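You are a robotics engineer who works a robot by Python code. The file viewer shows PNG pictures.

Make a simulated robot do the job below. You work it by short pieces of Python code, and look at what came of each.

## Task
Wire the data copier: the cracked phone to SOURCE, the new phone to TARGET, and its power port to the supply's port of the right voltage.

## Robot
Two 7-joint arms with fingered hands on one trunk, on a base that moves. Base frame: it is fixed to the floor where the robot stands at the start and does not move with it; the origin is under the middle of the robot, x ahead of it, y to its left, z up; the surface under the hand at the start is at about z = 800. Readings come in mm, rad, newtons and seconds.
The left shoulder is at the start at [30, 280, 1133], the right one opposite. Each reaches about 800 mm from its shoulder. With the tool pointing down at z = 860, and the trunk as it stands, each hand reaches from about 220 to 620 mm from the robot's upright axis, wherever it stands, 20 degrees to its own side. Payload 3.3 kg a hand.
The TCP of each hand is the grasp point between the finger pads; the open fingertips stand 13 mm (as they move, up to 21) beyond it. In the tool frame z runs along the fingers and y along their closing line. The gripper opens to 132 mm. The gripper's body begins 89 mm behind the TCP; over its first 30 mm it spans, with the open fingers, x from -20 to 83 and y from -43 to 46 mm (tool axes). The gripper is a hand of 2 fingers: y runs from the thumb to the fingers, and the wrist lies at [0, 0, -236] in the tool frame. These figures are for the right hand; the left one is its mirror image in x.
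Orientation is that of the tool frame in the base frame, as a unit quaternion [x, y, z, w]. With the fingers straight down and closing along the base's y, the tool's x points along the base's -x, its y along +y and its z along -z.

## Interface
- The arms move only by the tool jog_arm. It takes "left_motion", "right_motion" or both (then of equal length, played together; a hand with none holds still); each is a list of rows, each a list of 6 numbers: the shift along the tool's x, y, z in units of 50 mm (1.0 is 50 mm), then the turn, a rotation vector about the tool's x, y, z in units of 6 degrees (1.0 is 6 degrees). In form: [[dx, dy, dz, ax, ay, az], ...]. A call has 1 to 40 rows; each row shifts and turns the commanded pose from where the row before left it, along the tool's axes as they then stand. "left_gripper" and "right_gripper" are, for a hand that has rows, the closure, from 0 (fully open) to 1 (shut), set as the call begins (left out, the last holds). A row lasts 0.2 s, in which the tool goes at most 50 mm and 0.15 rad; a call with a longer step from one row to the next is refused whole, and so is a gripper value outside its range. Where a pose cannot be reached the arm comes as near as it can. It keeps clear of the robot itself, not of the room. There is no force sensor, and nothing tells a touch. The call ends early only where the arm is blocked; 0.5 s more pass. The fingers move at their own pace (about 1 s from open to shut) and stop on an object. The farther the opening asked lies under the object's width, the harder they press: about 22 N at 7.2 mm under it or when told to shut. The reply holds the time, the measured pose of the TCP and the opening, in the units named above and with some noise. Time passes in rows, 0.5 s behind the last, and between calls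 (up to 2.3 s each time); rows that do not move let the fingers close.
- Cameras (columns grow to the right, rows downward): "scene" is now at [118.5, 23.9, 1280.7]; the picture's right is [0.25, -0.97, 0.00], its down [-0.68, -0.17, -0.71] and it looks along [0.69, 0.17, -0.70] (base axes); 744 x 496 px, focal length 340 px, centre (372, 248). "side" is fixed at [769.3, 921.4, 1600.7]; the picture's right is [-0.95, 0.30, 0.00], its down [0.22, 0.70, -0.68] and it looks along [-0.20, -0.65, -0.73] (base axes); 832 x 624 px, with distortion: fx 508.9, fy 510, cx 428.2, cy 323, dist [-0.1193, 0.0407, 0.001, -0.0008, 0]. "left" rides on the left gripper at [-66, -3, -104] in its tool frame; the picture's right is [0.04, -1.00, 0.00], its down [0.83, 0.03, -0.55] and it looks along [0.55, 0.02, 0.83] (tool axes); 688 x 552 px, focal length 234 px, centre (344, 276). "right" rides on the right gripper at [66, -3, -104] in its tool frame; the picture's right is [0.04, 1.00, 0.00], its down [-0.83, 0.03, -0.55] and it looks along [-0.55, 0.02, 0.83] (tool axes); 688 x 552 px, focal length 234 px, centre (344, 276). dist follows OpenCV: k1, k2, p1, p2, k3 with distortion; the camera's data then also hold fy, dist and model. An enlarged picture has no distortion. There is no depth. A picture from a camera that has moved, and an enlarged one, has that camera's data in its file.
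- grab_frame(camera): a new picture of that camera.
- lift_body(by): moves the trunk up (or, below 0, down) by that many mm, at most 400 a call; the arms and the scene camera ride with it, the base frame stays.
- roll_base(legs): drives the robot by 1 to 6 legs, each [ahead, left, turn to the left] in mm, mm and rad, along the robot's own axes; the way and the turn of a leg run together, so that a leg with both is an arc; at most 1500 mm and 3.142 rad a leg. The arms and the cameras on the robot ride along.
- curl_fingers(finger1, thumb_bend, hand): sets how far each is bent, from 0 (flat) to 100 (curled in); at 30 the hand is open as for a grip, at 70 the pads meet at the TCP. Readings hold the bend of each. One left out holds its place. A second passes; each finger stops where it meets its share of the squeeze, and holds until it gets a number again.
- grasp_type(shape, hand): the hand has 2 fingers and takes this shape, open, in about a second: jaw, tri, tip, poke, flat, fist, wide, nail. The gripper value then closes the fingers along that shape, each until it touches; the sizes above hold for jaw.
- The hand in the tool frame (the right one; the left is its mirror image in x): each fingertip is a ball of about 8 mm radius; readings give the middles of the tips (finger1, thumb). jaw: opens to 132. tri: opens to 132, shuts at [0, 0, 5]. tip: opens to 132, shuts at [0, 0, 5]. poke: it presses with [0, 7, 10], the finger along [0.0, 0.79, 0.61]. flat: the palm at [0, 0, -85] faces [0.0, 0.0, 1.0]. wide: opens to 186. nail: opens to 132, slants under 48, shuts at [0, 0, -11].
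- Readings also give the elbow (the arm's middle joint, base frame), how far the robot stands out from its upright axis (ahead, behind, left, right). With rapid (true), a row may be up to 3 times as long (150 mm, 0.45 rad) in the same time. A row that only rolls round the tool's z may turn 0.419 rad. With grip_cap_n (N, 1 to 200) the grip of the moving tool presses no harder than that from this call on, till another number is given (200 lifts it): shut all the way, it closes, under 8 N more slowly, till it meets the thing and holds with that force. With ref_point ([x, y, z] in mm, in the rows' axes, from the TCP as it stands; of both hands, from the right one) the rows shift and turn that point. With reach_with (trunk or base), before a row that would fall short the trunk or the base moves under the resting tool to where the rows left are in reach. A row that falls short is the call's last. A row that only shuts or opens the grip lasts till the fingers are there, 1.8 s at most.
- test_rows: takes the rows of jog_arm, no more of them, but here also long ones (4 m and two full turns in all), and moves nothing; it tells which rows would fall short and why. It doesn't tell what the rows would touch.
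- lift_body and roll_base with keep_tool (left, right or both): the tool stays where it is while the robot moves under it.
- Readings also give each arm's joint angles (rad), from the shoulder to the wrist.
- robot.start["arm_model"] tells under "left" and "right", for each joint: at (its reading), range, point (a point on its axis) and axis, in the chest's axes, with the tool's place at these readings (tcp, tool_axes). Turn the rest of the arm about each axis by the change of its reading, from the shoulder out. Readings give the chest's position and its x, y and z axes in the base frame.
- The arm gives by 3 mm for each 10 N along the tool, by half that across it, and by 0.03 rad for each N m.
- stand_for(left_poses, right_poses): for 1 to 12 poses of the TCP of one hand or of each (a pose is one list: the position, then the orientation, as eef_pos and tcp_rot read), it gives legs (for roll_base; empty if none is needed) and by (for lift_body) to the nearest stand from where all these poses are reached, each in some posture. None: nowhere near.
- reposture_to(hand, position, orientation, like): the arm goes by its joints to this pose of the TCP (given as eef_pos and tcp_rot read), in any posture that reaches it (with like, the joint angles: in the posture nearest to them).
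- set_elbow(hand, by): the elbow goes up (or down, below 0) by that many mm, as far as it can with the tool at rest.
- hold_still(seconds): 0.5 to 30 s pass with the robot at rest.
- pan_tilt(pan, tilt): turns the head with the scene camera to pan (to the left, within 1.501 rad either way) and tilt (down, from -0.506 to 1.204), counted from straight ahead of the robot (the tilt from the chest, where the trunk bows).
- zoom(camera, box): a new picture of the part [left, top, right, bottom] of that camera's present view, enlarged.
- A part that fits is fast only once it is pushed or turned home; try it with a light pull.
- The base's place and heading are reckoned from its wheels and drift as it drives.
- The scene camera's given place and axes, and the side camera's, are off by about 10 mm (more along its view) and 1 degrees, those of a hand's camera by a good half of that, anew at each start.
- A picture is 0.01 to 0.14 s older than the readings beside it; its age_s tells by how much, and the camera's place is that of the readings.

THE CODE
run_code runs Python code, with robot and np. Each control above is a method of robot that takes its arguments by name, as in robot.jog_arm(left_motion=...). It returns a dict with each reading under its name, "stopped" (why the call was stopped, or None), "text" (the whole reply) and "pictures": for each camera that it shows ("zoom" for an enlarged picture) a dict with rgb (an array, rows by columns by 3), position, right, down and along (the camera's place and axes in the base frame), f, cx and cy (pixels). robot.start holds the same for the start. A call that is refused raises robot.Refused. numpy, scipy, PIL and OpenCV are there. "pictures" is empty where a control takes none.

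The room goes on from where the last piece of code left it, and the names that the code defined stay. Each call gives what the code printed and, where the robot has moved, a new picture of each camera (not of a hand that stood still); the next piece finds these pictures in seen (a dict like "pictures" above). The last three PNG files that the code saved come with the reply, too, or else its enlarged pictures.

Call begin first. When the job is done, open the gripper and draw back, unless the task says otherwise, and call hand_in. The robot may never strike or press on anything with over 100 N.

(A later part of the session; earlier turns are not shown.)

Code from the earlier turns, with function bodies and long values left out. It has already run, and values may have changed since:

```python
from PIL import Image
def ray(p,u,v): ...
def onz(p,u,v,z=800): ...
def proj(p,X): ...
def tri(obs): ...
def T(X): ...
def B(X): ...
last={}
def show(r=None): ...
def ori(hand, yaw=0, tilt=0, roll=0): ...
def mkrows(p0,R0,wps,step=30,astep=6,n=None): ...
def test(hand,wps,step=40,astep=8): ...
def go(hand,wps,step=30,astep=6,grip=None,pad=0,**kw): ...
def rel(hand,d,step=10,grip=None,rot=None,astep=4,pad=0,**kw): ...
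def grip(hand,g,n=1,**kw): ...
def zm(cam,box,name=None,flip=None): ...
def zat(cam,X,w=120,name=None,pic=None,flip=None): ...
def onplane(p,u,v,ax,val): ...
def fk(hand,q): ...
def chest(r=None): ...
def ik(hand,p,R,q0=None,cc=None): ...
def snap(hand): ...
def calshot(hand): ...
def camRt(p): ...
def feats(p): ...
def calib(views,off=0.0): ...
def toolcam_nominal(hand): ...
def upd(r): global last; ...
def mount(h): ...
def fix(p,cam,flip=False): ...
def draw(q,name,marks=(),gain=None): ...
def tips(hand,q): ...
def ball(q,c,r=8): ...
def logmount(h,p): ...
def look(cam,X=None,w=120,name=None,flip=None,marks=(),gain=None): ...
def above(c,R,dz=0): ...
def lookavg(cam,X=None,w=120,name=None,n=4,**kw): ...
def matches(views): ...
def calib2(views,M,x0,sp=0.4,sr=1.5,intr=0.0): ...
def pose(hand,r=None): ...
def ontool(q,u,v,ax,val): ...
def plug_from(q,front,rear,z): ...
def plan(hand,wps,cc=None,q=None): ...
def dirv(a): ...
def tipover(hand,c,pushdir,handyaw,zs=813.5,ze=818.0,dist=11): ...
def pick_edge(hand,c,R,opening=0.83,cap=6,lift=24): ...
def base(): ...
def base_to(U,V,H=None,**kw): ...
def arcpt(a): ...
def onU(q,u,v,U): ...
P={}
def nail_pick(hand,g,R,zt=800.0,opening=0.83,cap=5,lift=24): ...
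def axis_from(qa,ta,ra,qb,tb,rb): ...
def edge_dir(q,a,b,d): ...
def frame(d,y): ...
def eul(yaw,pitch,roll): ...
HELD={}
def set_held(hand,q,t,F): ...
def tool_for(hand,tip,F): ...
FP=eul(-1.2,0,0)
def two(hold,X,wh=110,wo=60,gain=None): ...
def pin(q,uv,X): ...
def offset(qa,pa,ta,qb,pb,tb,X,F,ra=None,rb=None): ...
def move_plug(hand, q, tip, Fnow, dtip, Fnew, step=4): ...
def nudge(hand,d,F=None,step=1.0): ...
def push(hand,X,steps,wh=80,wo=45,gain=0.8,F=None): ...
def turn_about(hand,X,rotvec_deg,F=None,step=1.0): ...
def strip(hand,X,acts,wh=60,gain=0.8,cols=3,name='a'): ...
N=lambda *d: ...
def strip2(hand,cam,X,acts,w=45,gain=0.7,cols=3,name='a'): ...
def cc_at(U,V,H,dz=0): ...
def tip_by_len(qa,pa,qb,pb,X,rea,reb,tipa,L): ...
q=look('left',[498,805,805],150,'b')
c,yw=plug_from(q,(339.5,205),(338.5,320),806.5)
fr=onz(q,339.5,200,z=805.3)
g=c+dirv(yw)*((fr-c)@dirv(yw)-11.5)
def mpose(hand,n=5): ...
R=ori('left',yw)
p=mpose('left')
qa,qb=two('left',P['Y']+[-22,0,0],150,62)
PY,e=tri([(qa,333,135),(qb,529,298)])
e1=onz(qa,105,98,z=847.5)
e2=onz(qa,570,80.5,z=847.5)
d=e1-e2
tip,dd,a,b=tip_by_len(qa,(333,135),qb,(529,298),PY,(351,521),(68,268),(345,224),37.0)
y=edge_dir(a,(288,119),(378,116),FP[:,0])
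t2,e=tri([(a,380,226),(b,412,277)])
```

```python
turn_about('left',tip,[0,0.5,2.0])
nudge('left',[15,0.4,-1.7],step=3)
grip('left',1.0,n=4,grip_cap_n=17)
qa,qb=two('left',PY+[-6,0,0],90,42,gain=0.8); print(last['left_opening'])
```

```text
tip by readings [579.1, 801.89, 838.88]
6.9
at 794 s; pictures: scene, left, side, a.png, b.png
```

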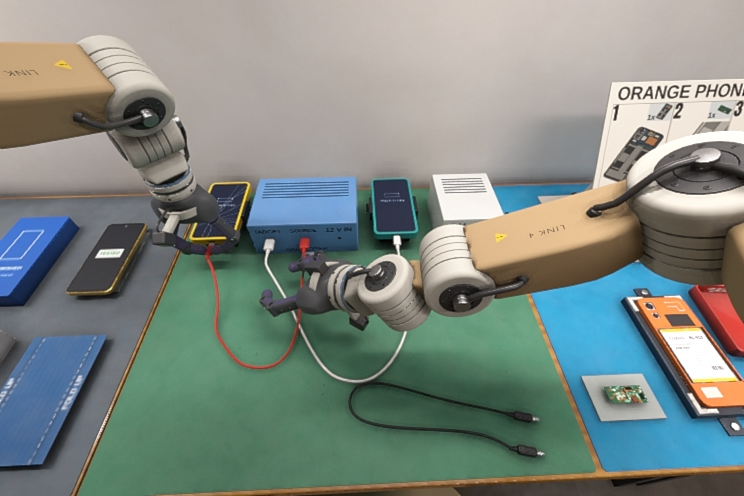

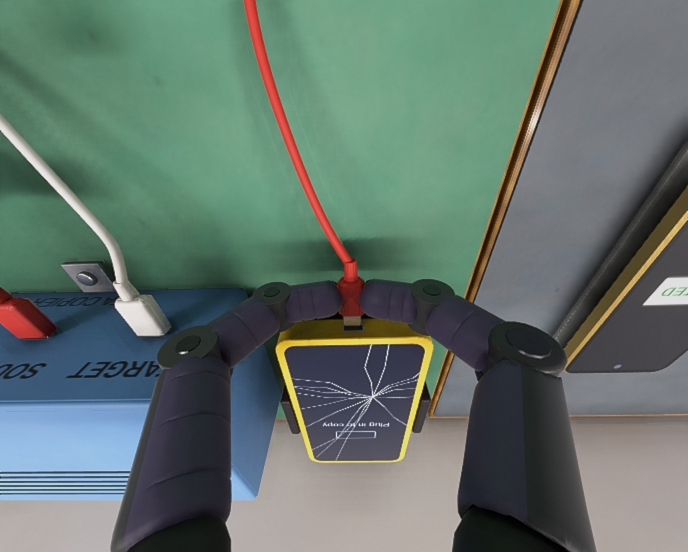

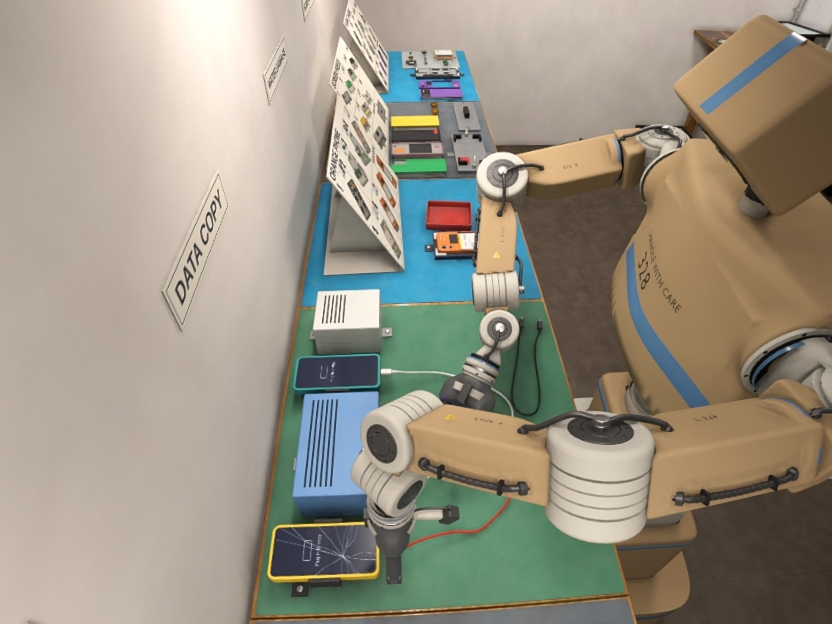

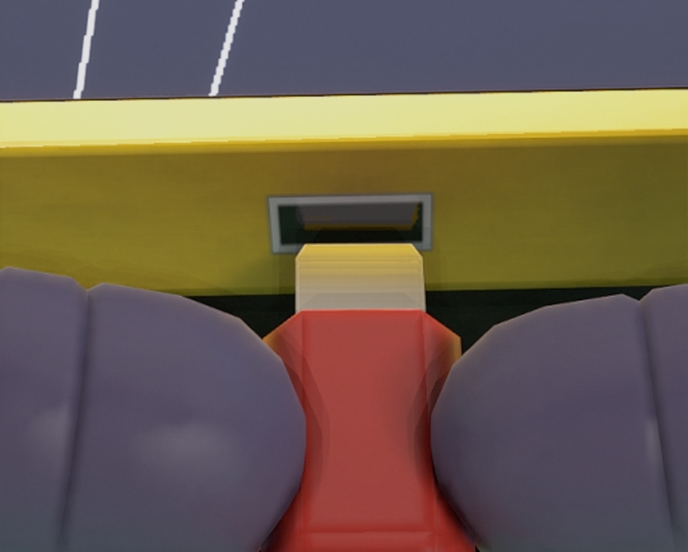

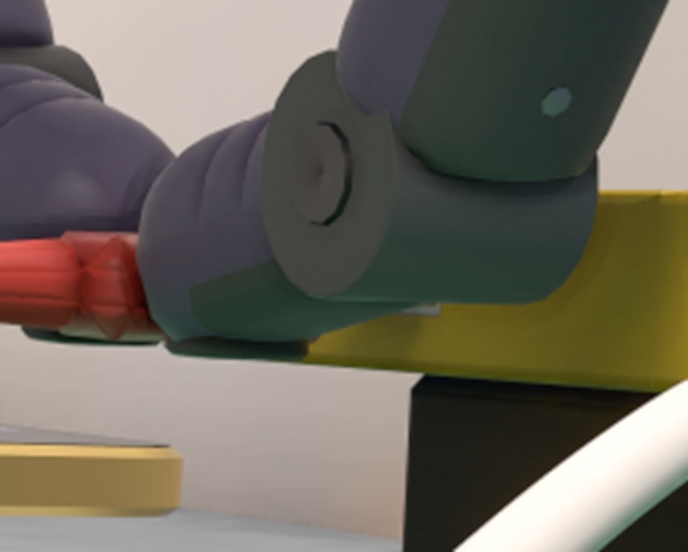

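```python
for L in (37.6,38,38.3):
    pass
qa_old,qb_old=a,b
re,e=tri([(a,351,521),(b,68,268)]); o,d=ray(a,345,224); zt=PY[2]+1.5; t=(zt-o[2])/d[2]; LC=np.linalg.norm(o+t*d-re); print('L',LC)
qa,qb=two('left',PY+[-20,0,0],135,52,gain=0.9)
```

```text
L 37.986904321946284
tip by readings [579.1, 801.89, 838.89]
at 794 s; pictures: a.png, b.png
```

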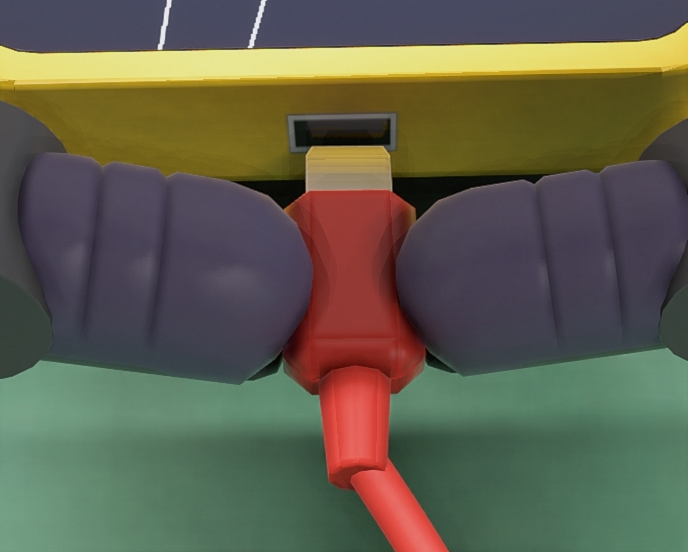

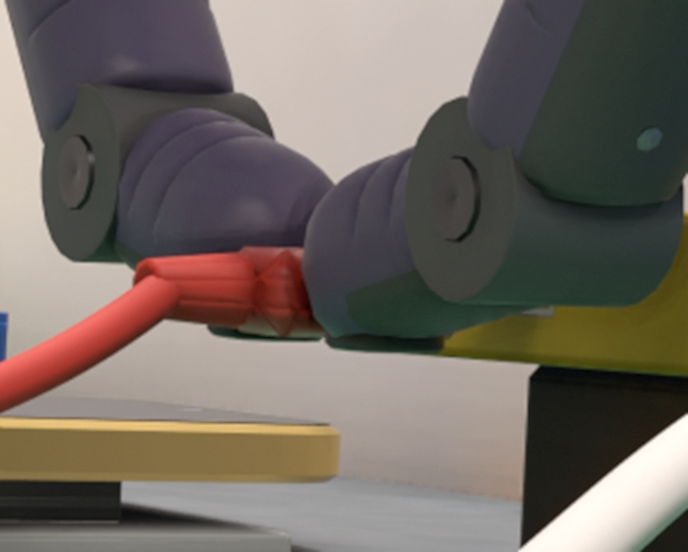

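```python
k=62/52
tip,dd,a,b=tip_by_len(qa,(342,132.5),qb,(553-27*k,316.5-24.5*k),PY,(355,475),(145,287),(348,146),38.0)
```

```text
rear [-39.29, -0.26, -1.8] res [0.2 0.2] tip [-1.31, -0.57, -0.63] yaw -1.7 pitch 1.8
at 794 s; pictures: none, as the robot has not moved
```

```python
a,b=push('left',PY,[[0,0.6,0.7],[1.8,0,0],[2.0,0,0]],wh=90,wo=50)
```

```text
[0, 0.6, 0.7] [559.7 806.1 830.3] 6.9
[1.8, 0, 0] [560.8 805.5 830.3] 6.9
[2.0, 0, 0] [563.1 804.7 830.8] 6.9
at 797 s; pictures: scene, side, a.png
```

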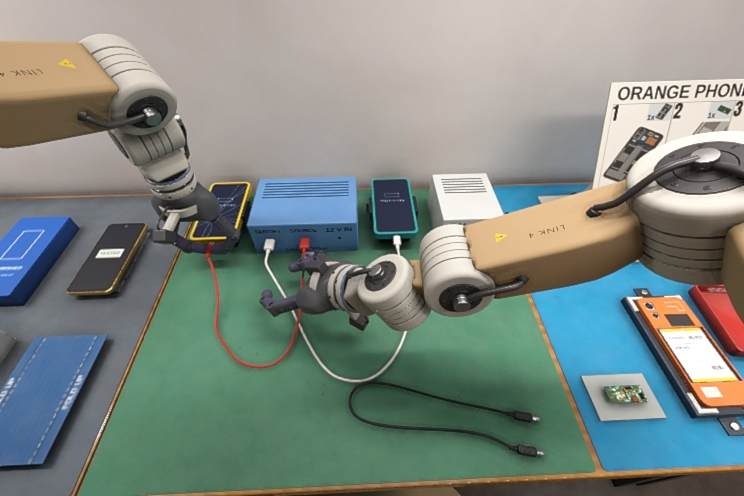

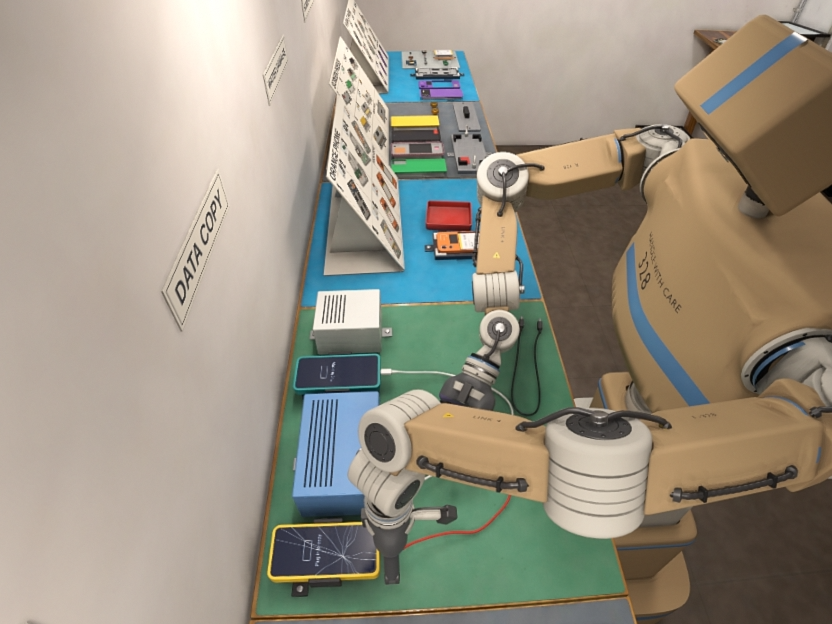

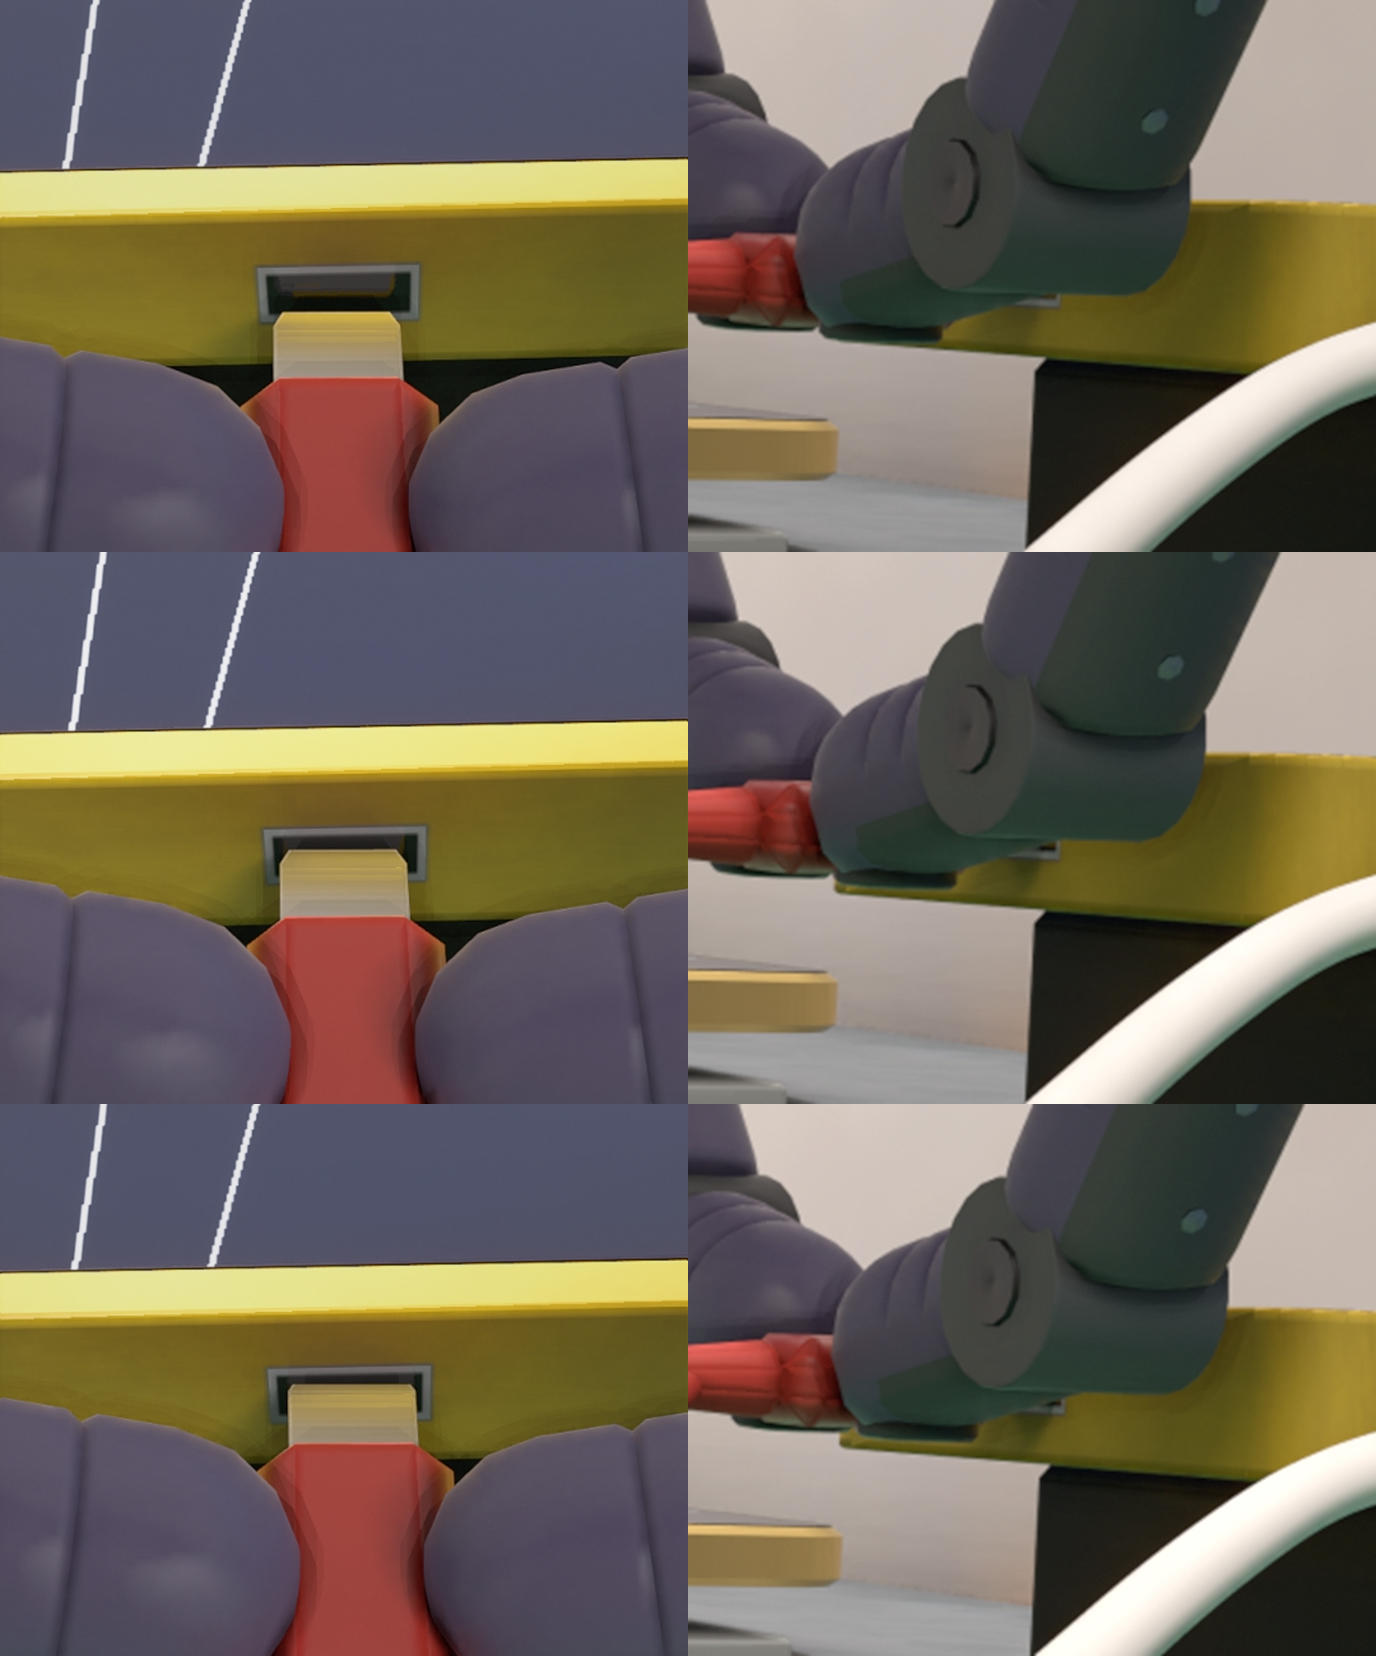

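```python
grip('left',1.0,n=2,grip_cap_n=19)
a,b=push('left',PY,[[1.8,0,0.3],[1.8,0,0],[1.8,0,0]],wh=90,wo=50)
```

```text
[1.8, 0, 0.3] [563.1 804.4 831.3] 6.5
[1.8, 0, 0] [564.6 805.4 832.7] 6.1
[1.8, 0, 0] [565.4 805.4 832.1] 6.8
at 799 s; pictures: scene, left, side, a.png
```

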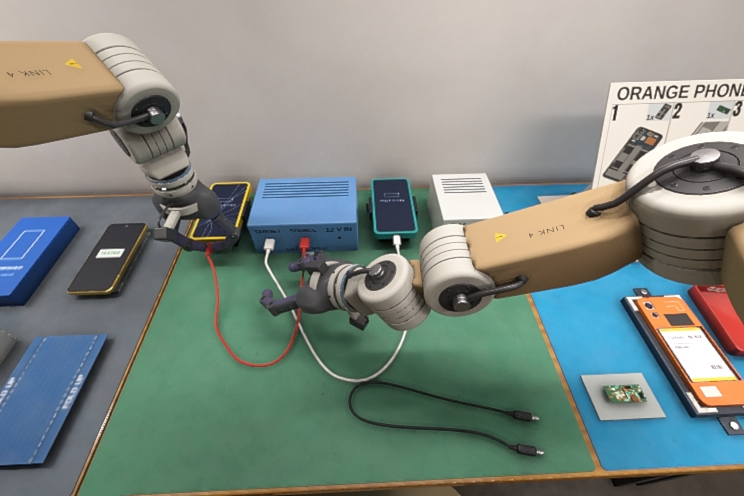

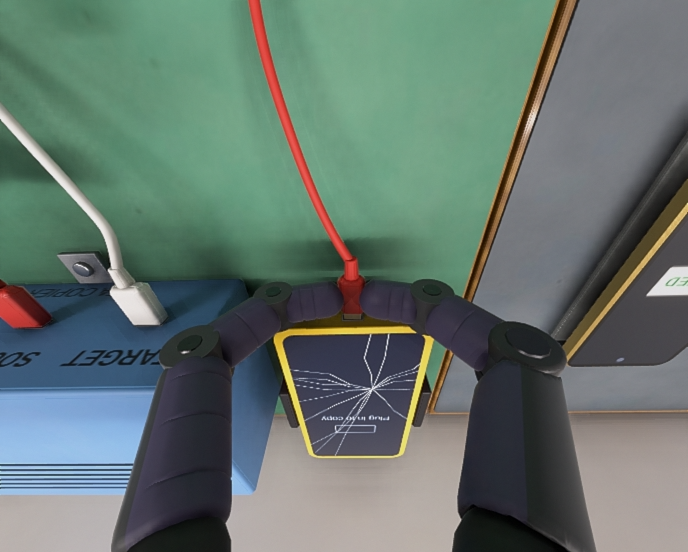

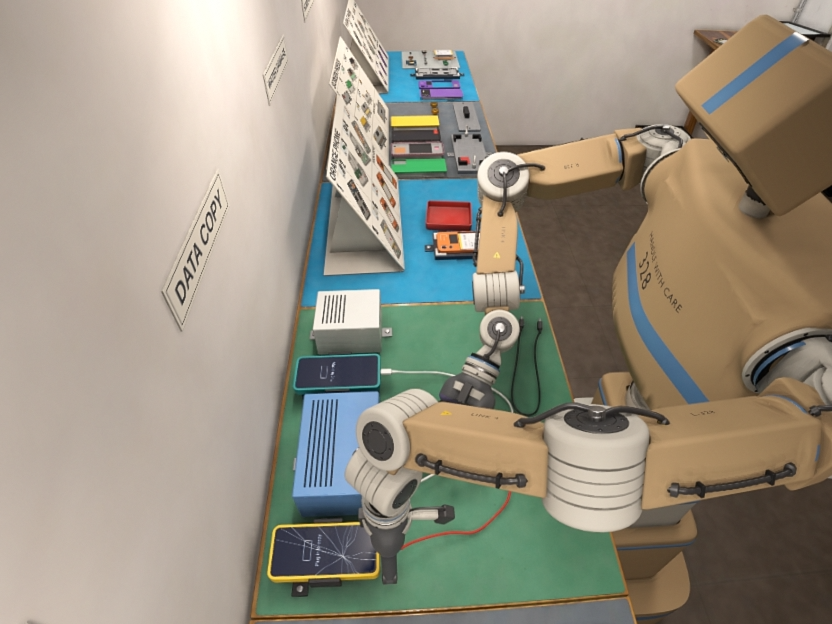

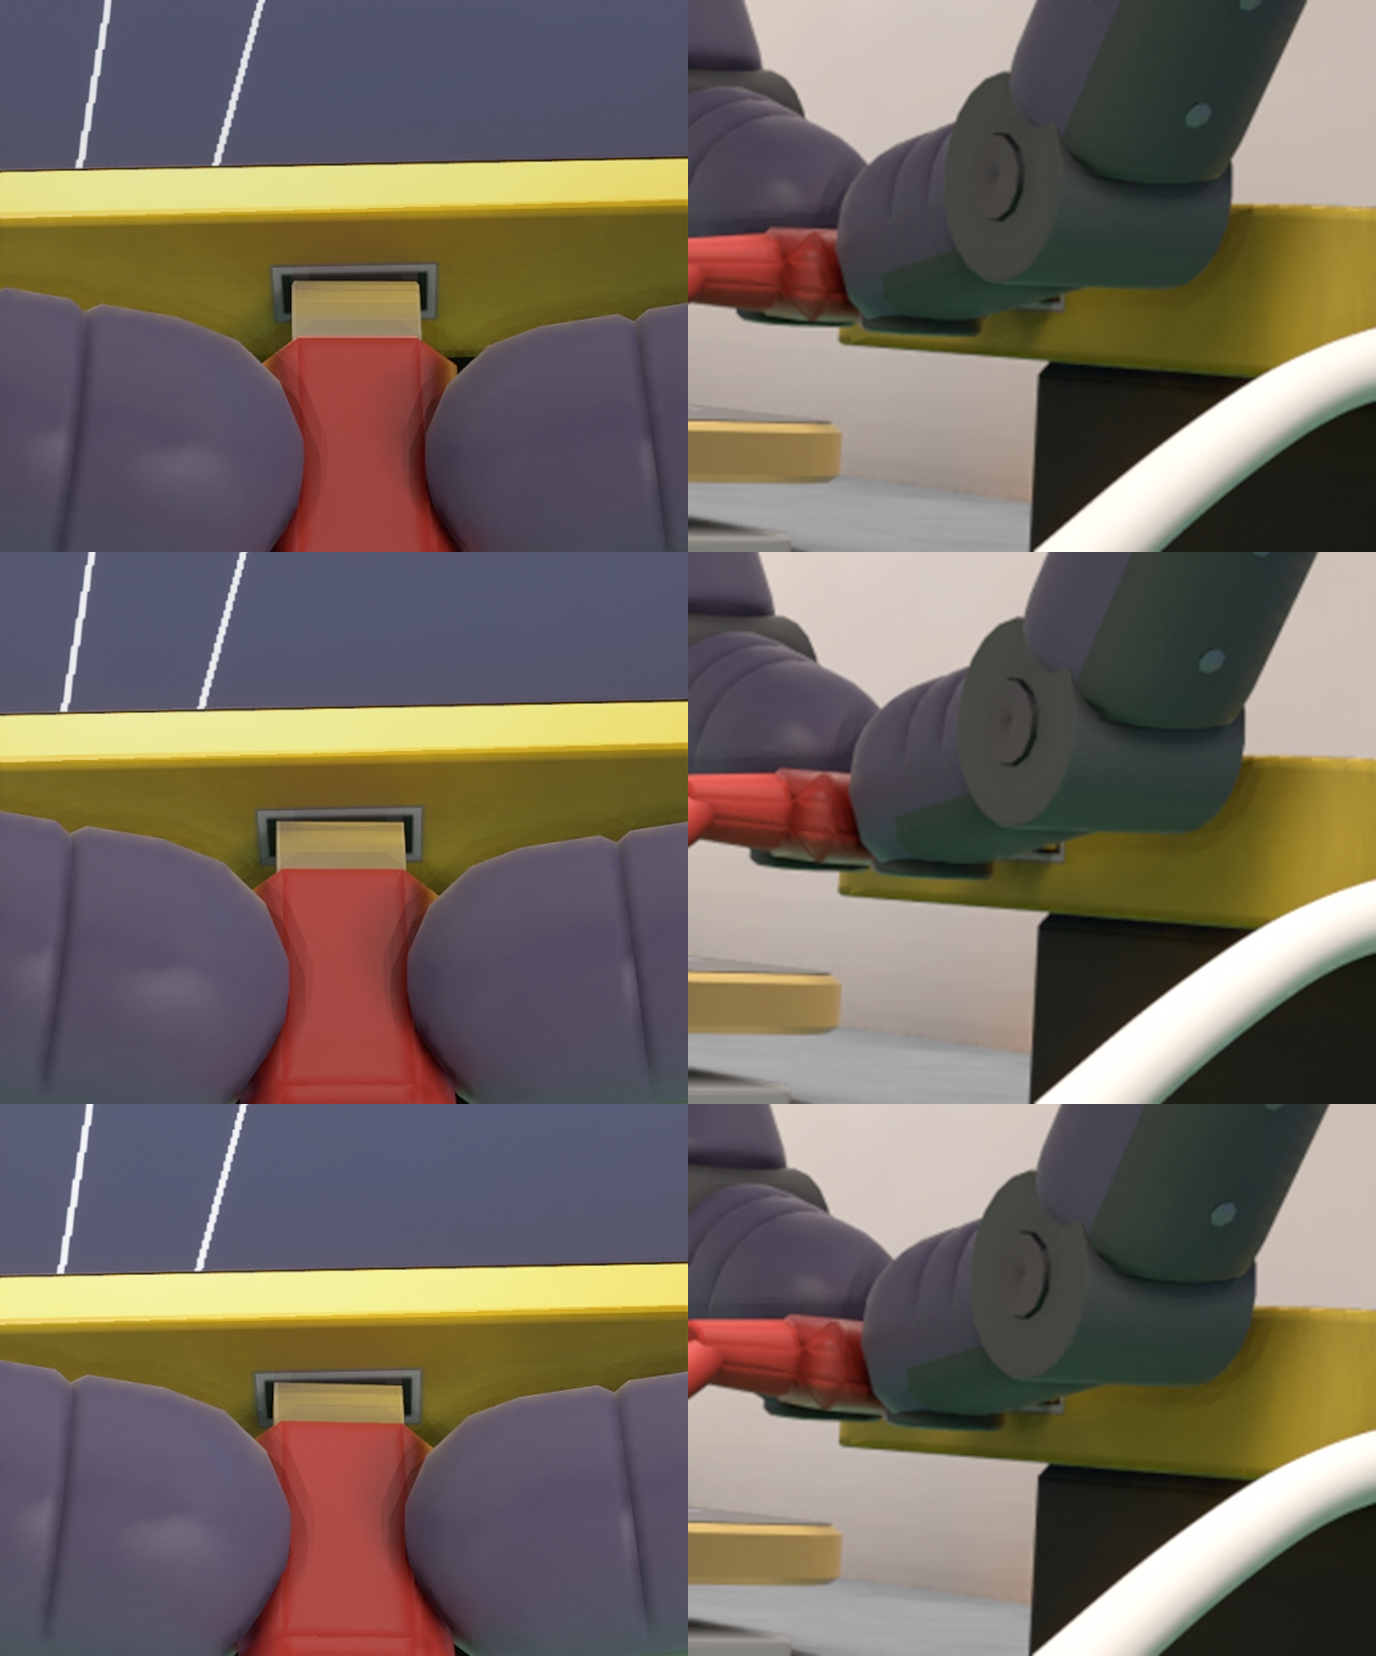

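```python
a,b=push('left',PY,[[1.8,0,-0.3],[1.6,0,0],[1.5,0,0]],wh=90,wo=50)
```

```text
[1.8, 0, -0.3] [565.2 805.  832.5] 6.8
[1.6, 0, 0] [569.  803.4 833.7] 6.8
[1.5, 0, 0] [569.3 803.4 833.5] 6.8
at 802 s; pictures: scene, left, side, a.png
```

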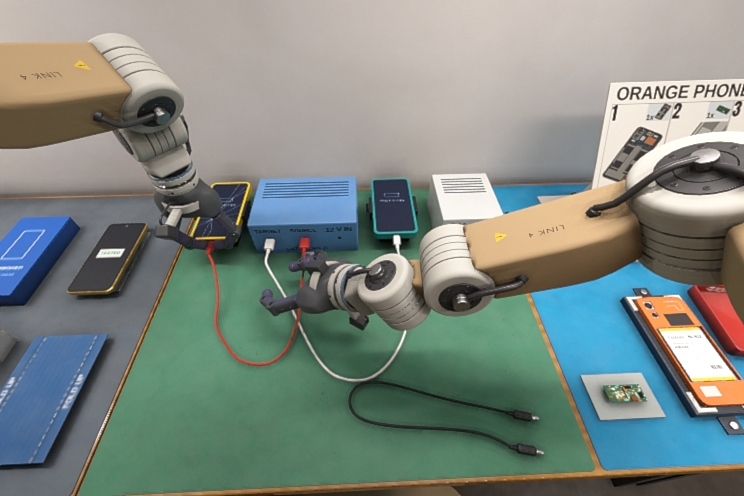

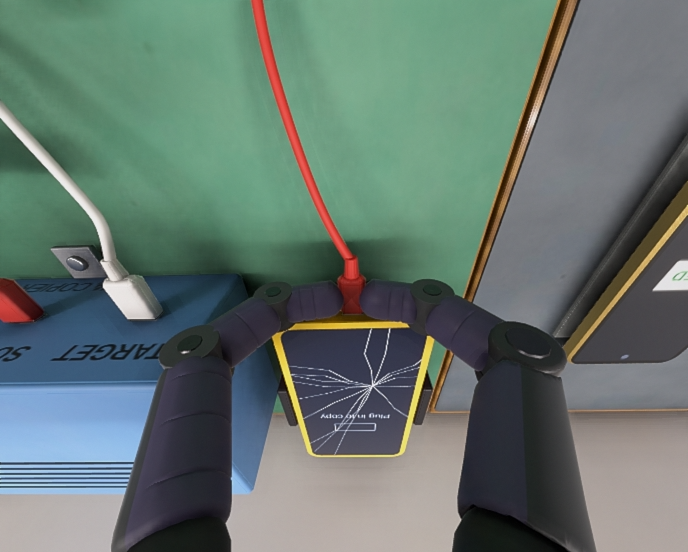

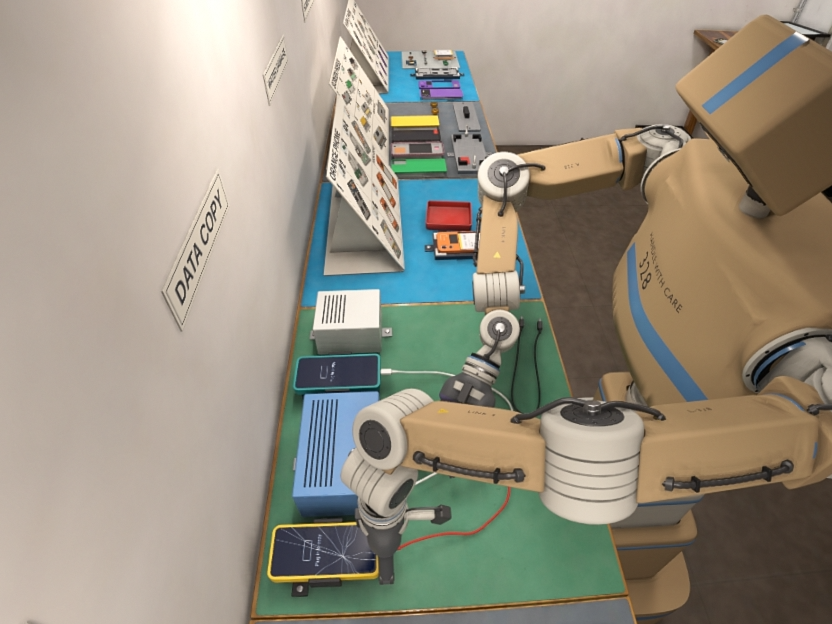

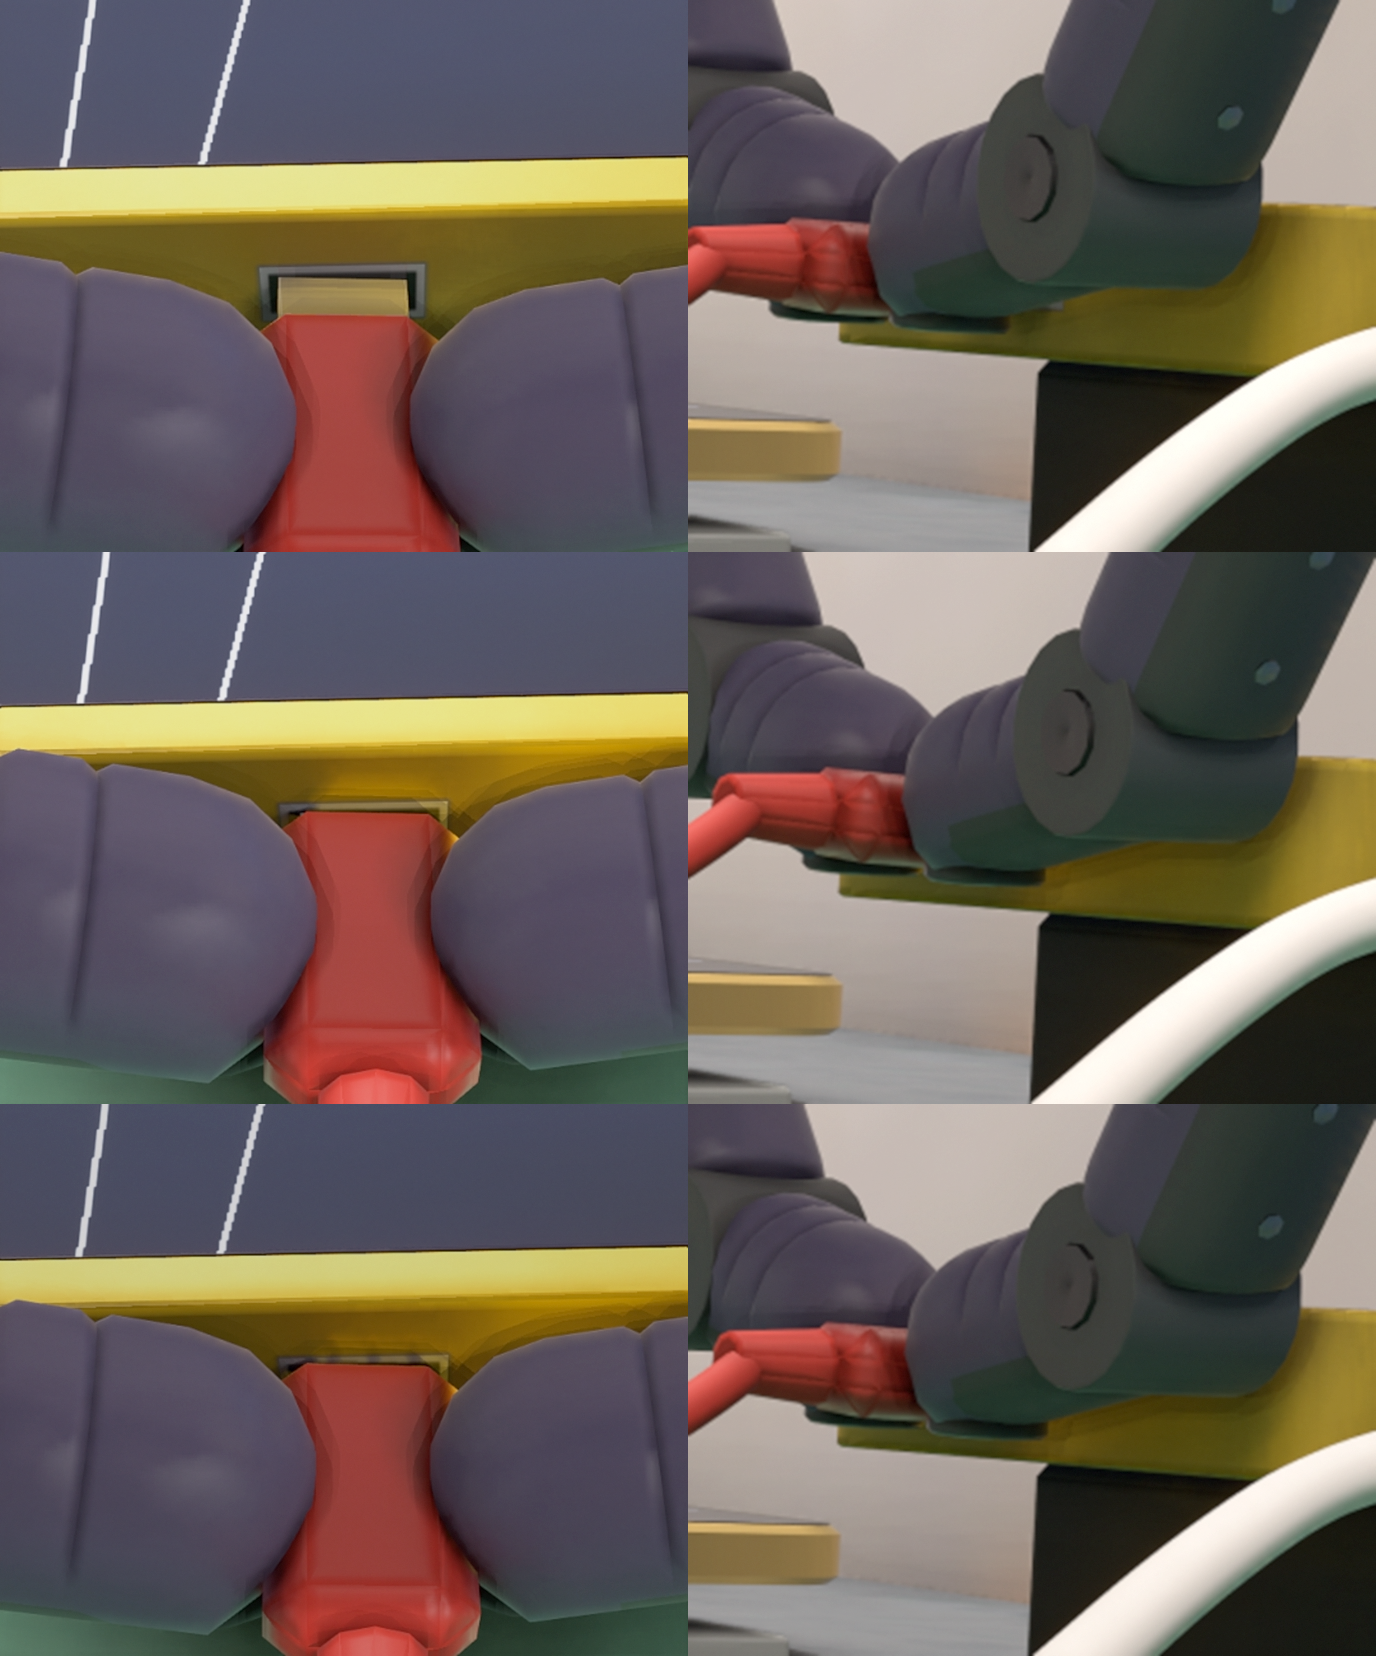

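```python
nudge('left',[1.0,0,0],step=0.8); a=look('left',PY,90); print(a['toolp'])
nudge('left',[-4.0,0,0],step=1); a2=look('left',PY,90); print(a2['toolp'])
grip('left',0.8,n=5); print(last['left_opening'])
nudge('left',[-6,0,0],step=3)
rel('left',[0,0,28],step=8)
b=look('right',PY+[-10,0,0],42,'b',gain=0.8)
a4=look('left',PY,90)
Image.fromarray(np.hstack([a['rgb'],a4['rgb']])).save('a.png')
```

```text
[569.4 803.5 833.5]
[568.9 803.5 833.5]
28.5
at 808 s; pictures: scene, left, side, b.png, a.png
```

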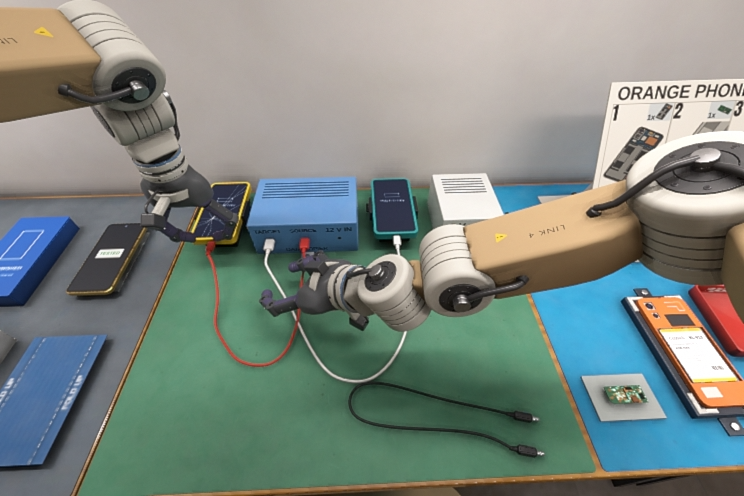

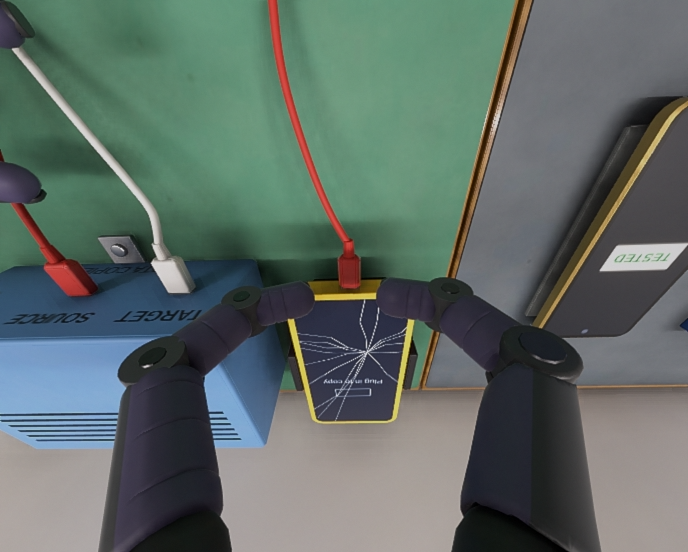

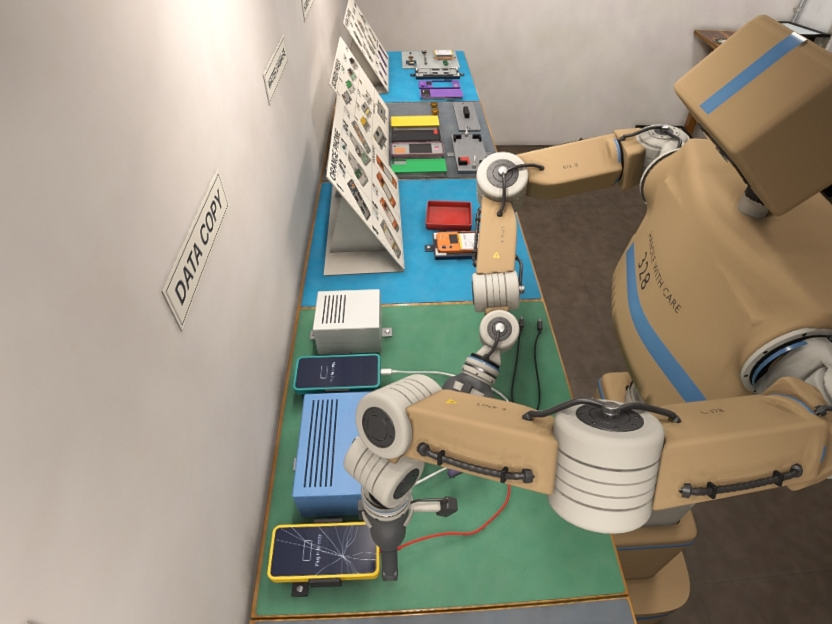

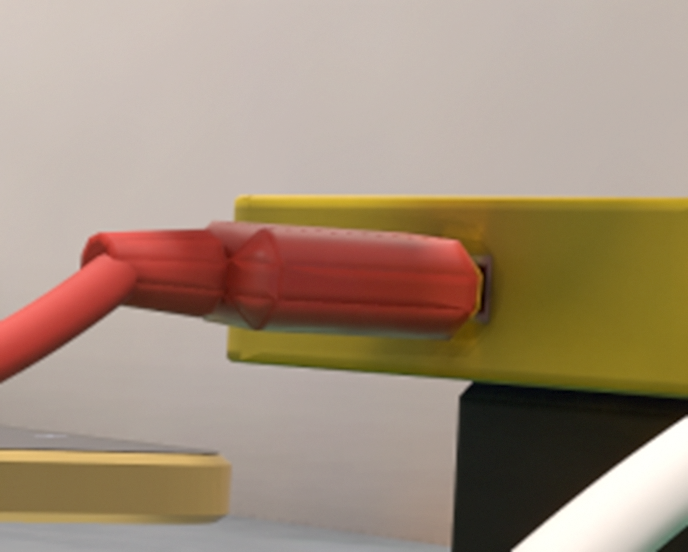

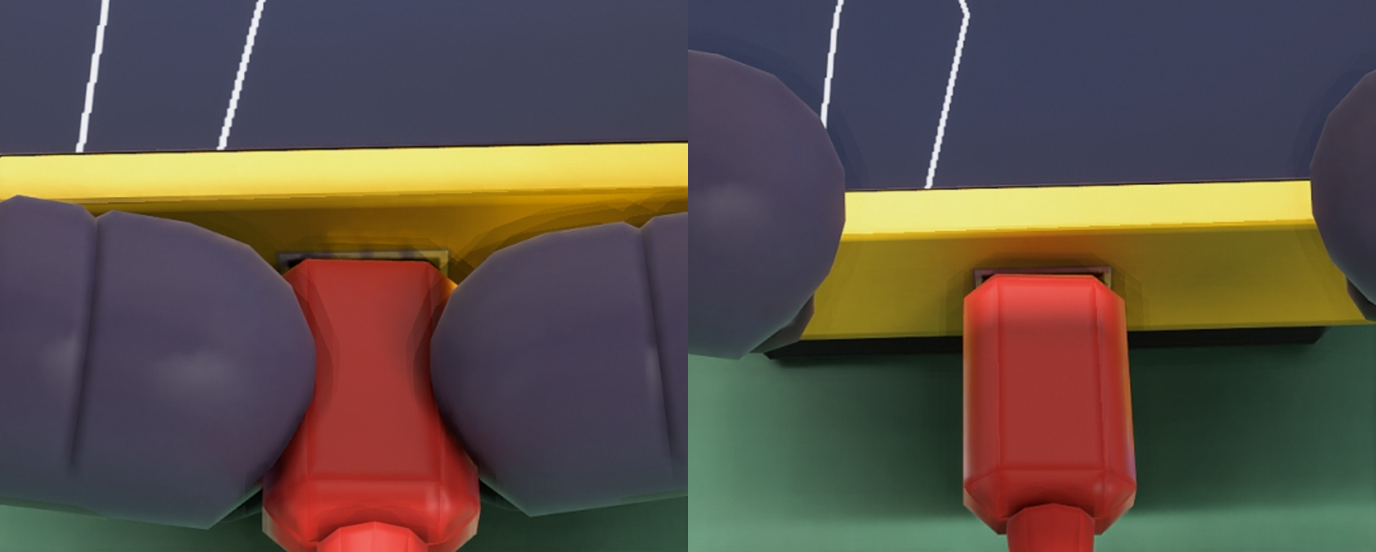

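```python
go('left',[([520,820,900],ori('left',0)),([400,880,960],ori('left',0))],step=35)
wps=[([470,650,900],ori('right',55,58)),([420,480,950],ori('right',30,30)),([380,380,940],ori('right',-20)),([270,345,870],ori('right',-95))]
r=test('right',wps)
if 'every row' in r['text']:
    go('right',wps,step=35,astep=7)
    q=look('right',[245,345,805],260,'a',gain=0.7)
show()
```

```text
right hand would fall short: row 23, 24, 25 (row 23: joint 5, 7 at its end (1 is at the shoulder); short by 14.0 mm and 0.122 rad; another posture of the arm reaches the last pose; with reach_with the robot looks for a place from which the rows are in reach)
right fingertips at the last pose, as now bent (base frame): [[374.0, 258.0, 864.0], [316.0, 278.0, 865.0]]
left T [399.  880.3 960.3] x [1.0, 0.0, -0.0] z [-0.0, 0.002, -1.0] open 28.5 q [2.381, 0.834, -2.211, 2.056, -1.318, 0.417, 1.171] elb [ 247.9 1025.1 1298.2]
right T [483.4 672.9 845.3] x [-0.303, -0.434, -0.849] z [0.493, 0.691, -0.529] open 46.0 q [1.487, 0.014, -2.096, 1.557, -0.047, -0.511, 0.188] elb [ 330.9  276.5 1113.5]
t 810.5 base [ 36.8 555. ] -3.27 chest [  44.1  557.8 1161.2] travel [-444.0, 317.0]
at 811 s; pictures: scene, left, side
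```

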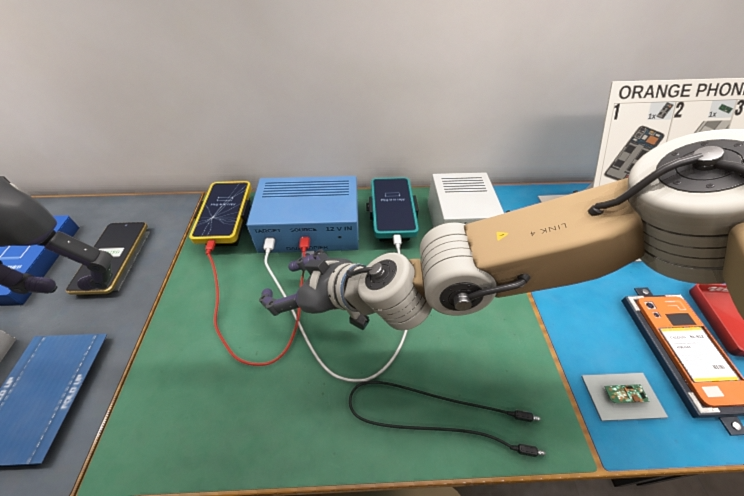

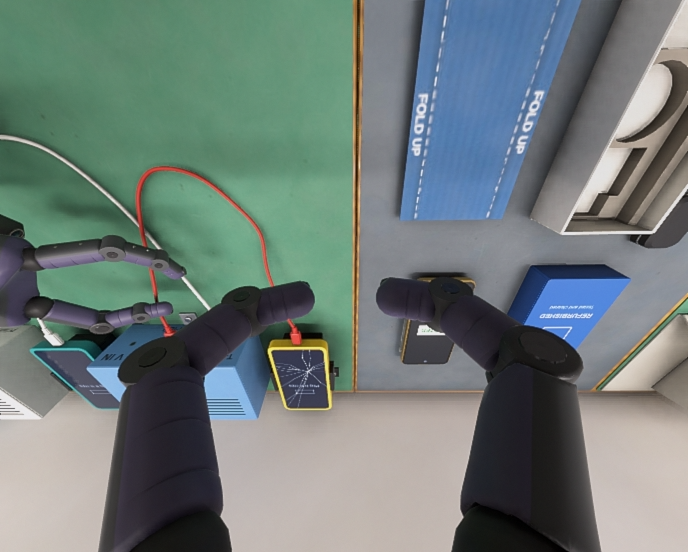

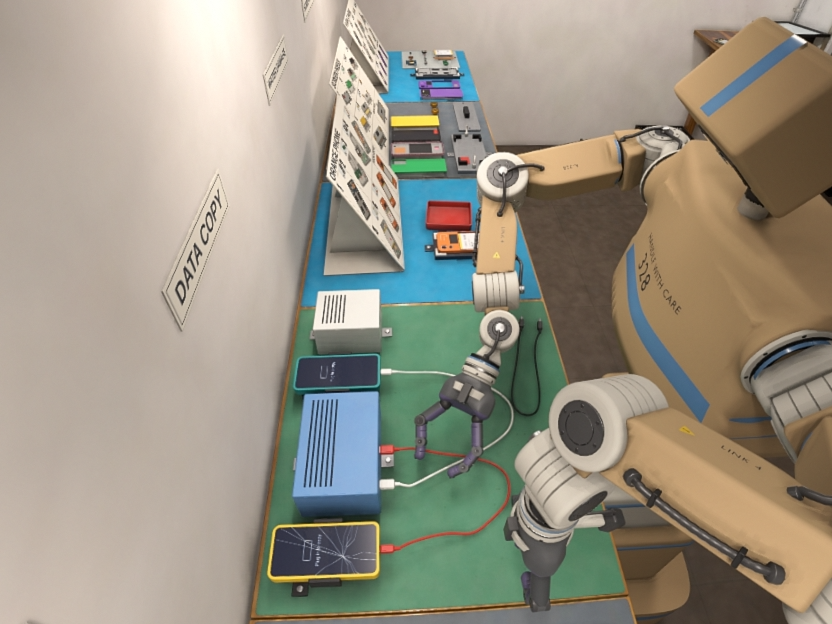

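```python
wps=[([470,650,900],ori('right',55,58)),([420,480,950],ori('right',50,30)),([340,370,930],ori('right',70)),([270,345,860],ori('right',80))]
r=test('right',wps)
if 'every row' in r['text']:
    go('right',wps,step=35,astep=7)
    q=look('right',[245,345,805],220,'a',gain=0.6)
show()
```

```text
every row is in reach
right fingertips at the last pose, as now bent (base frame): [[318.0, 280.0, 855.0], [373.0, 255.0, 856.0]]
left T [398.8 880.1 960.3] x [1.0, -0.002, -0.0] z [-0.0, 0.004, -1.0] open 28.5 q [2.377, 0.836, -2.213, 2.054, -1.316, 0.414, 1.168] elb [ 252.  1026.6 1296.1]
right T [268.8 342.4 859.7] x [-0.175, -0.985, -0.006] z [0.003, 0.006, -1.0] open 46.0 q [2.082, 0.377, -2.154, 2.464, -0.984, -0.009, 0.499] elb [ 292.4  177.6 1278. ]
t 815.0 base [ 36.8 555. ] -3.27 chest [  42.5  557.3 1162.3] travel [-444.0, 317.0]
at 815 s; pictures: scene, right, side, a.png
```

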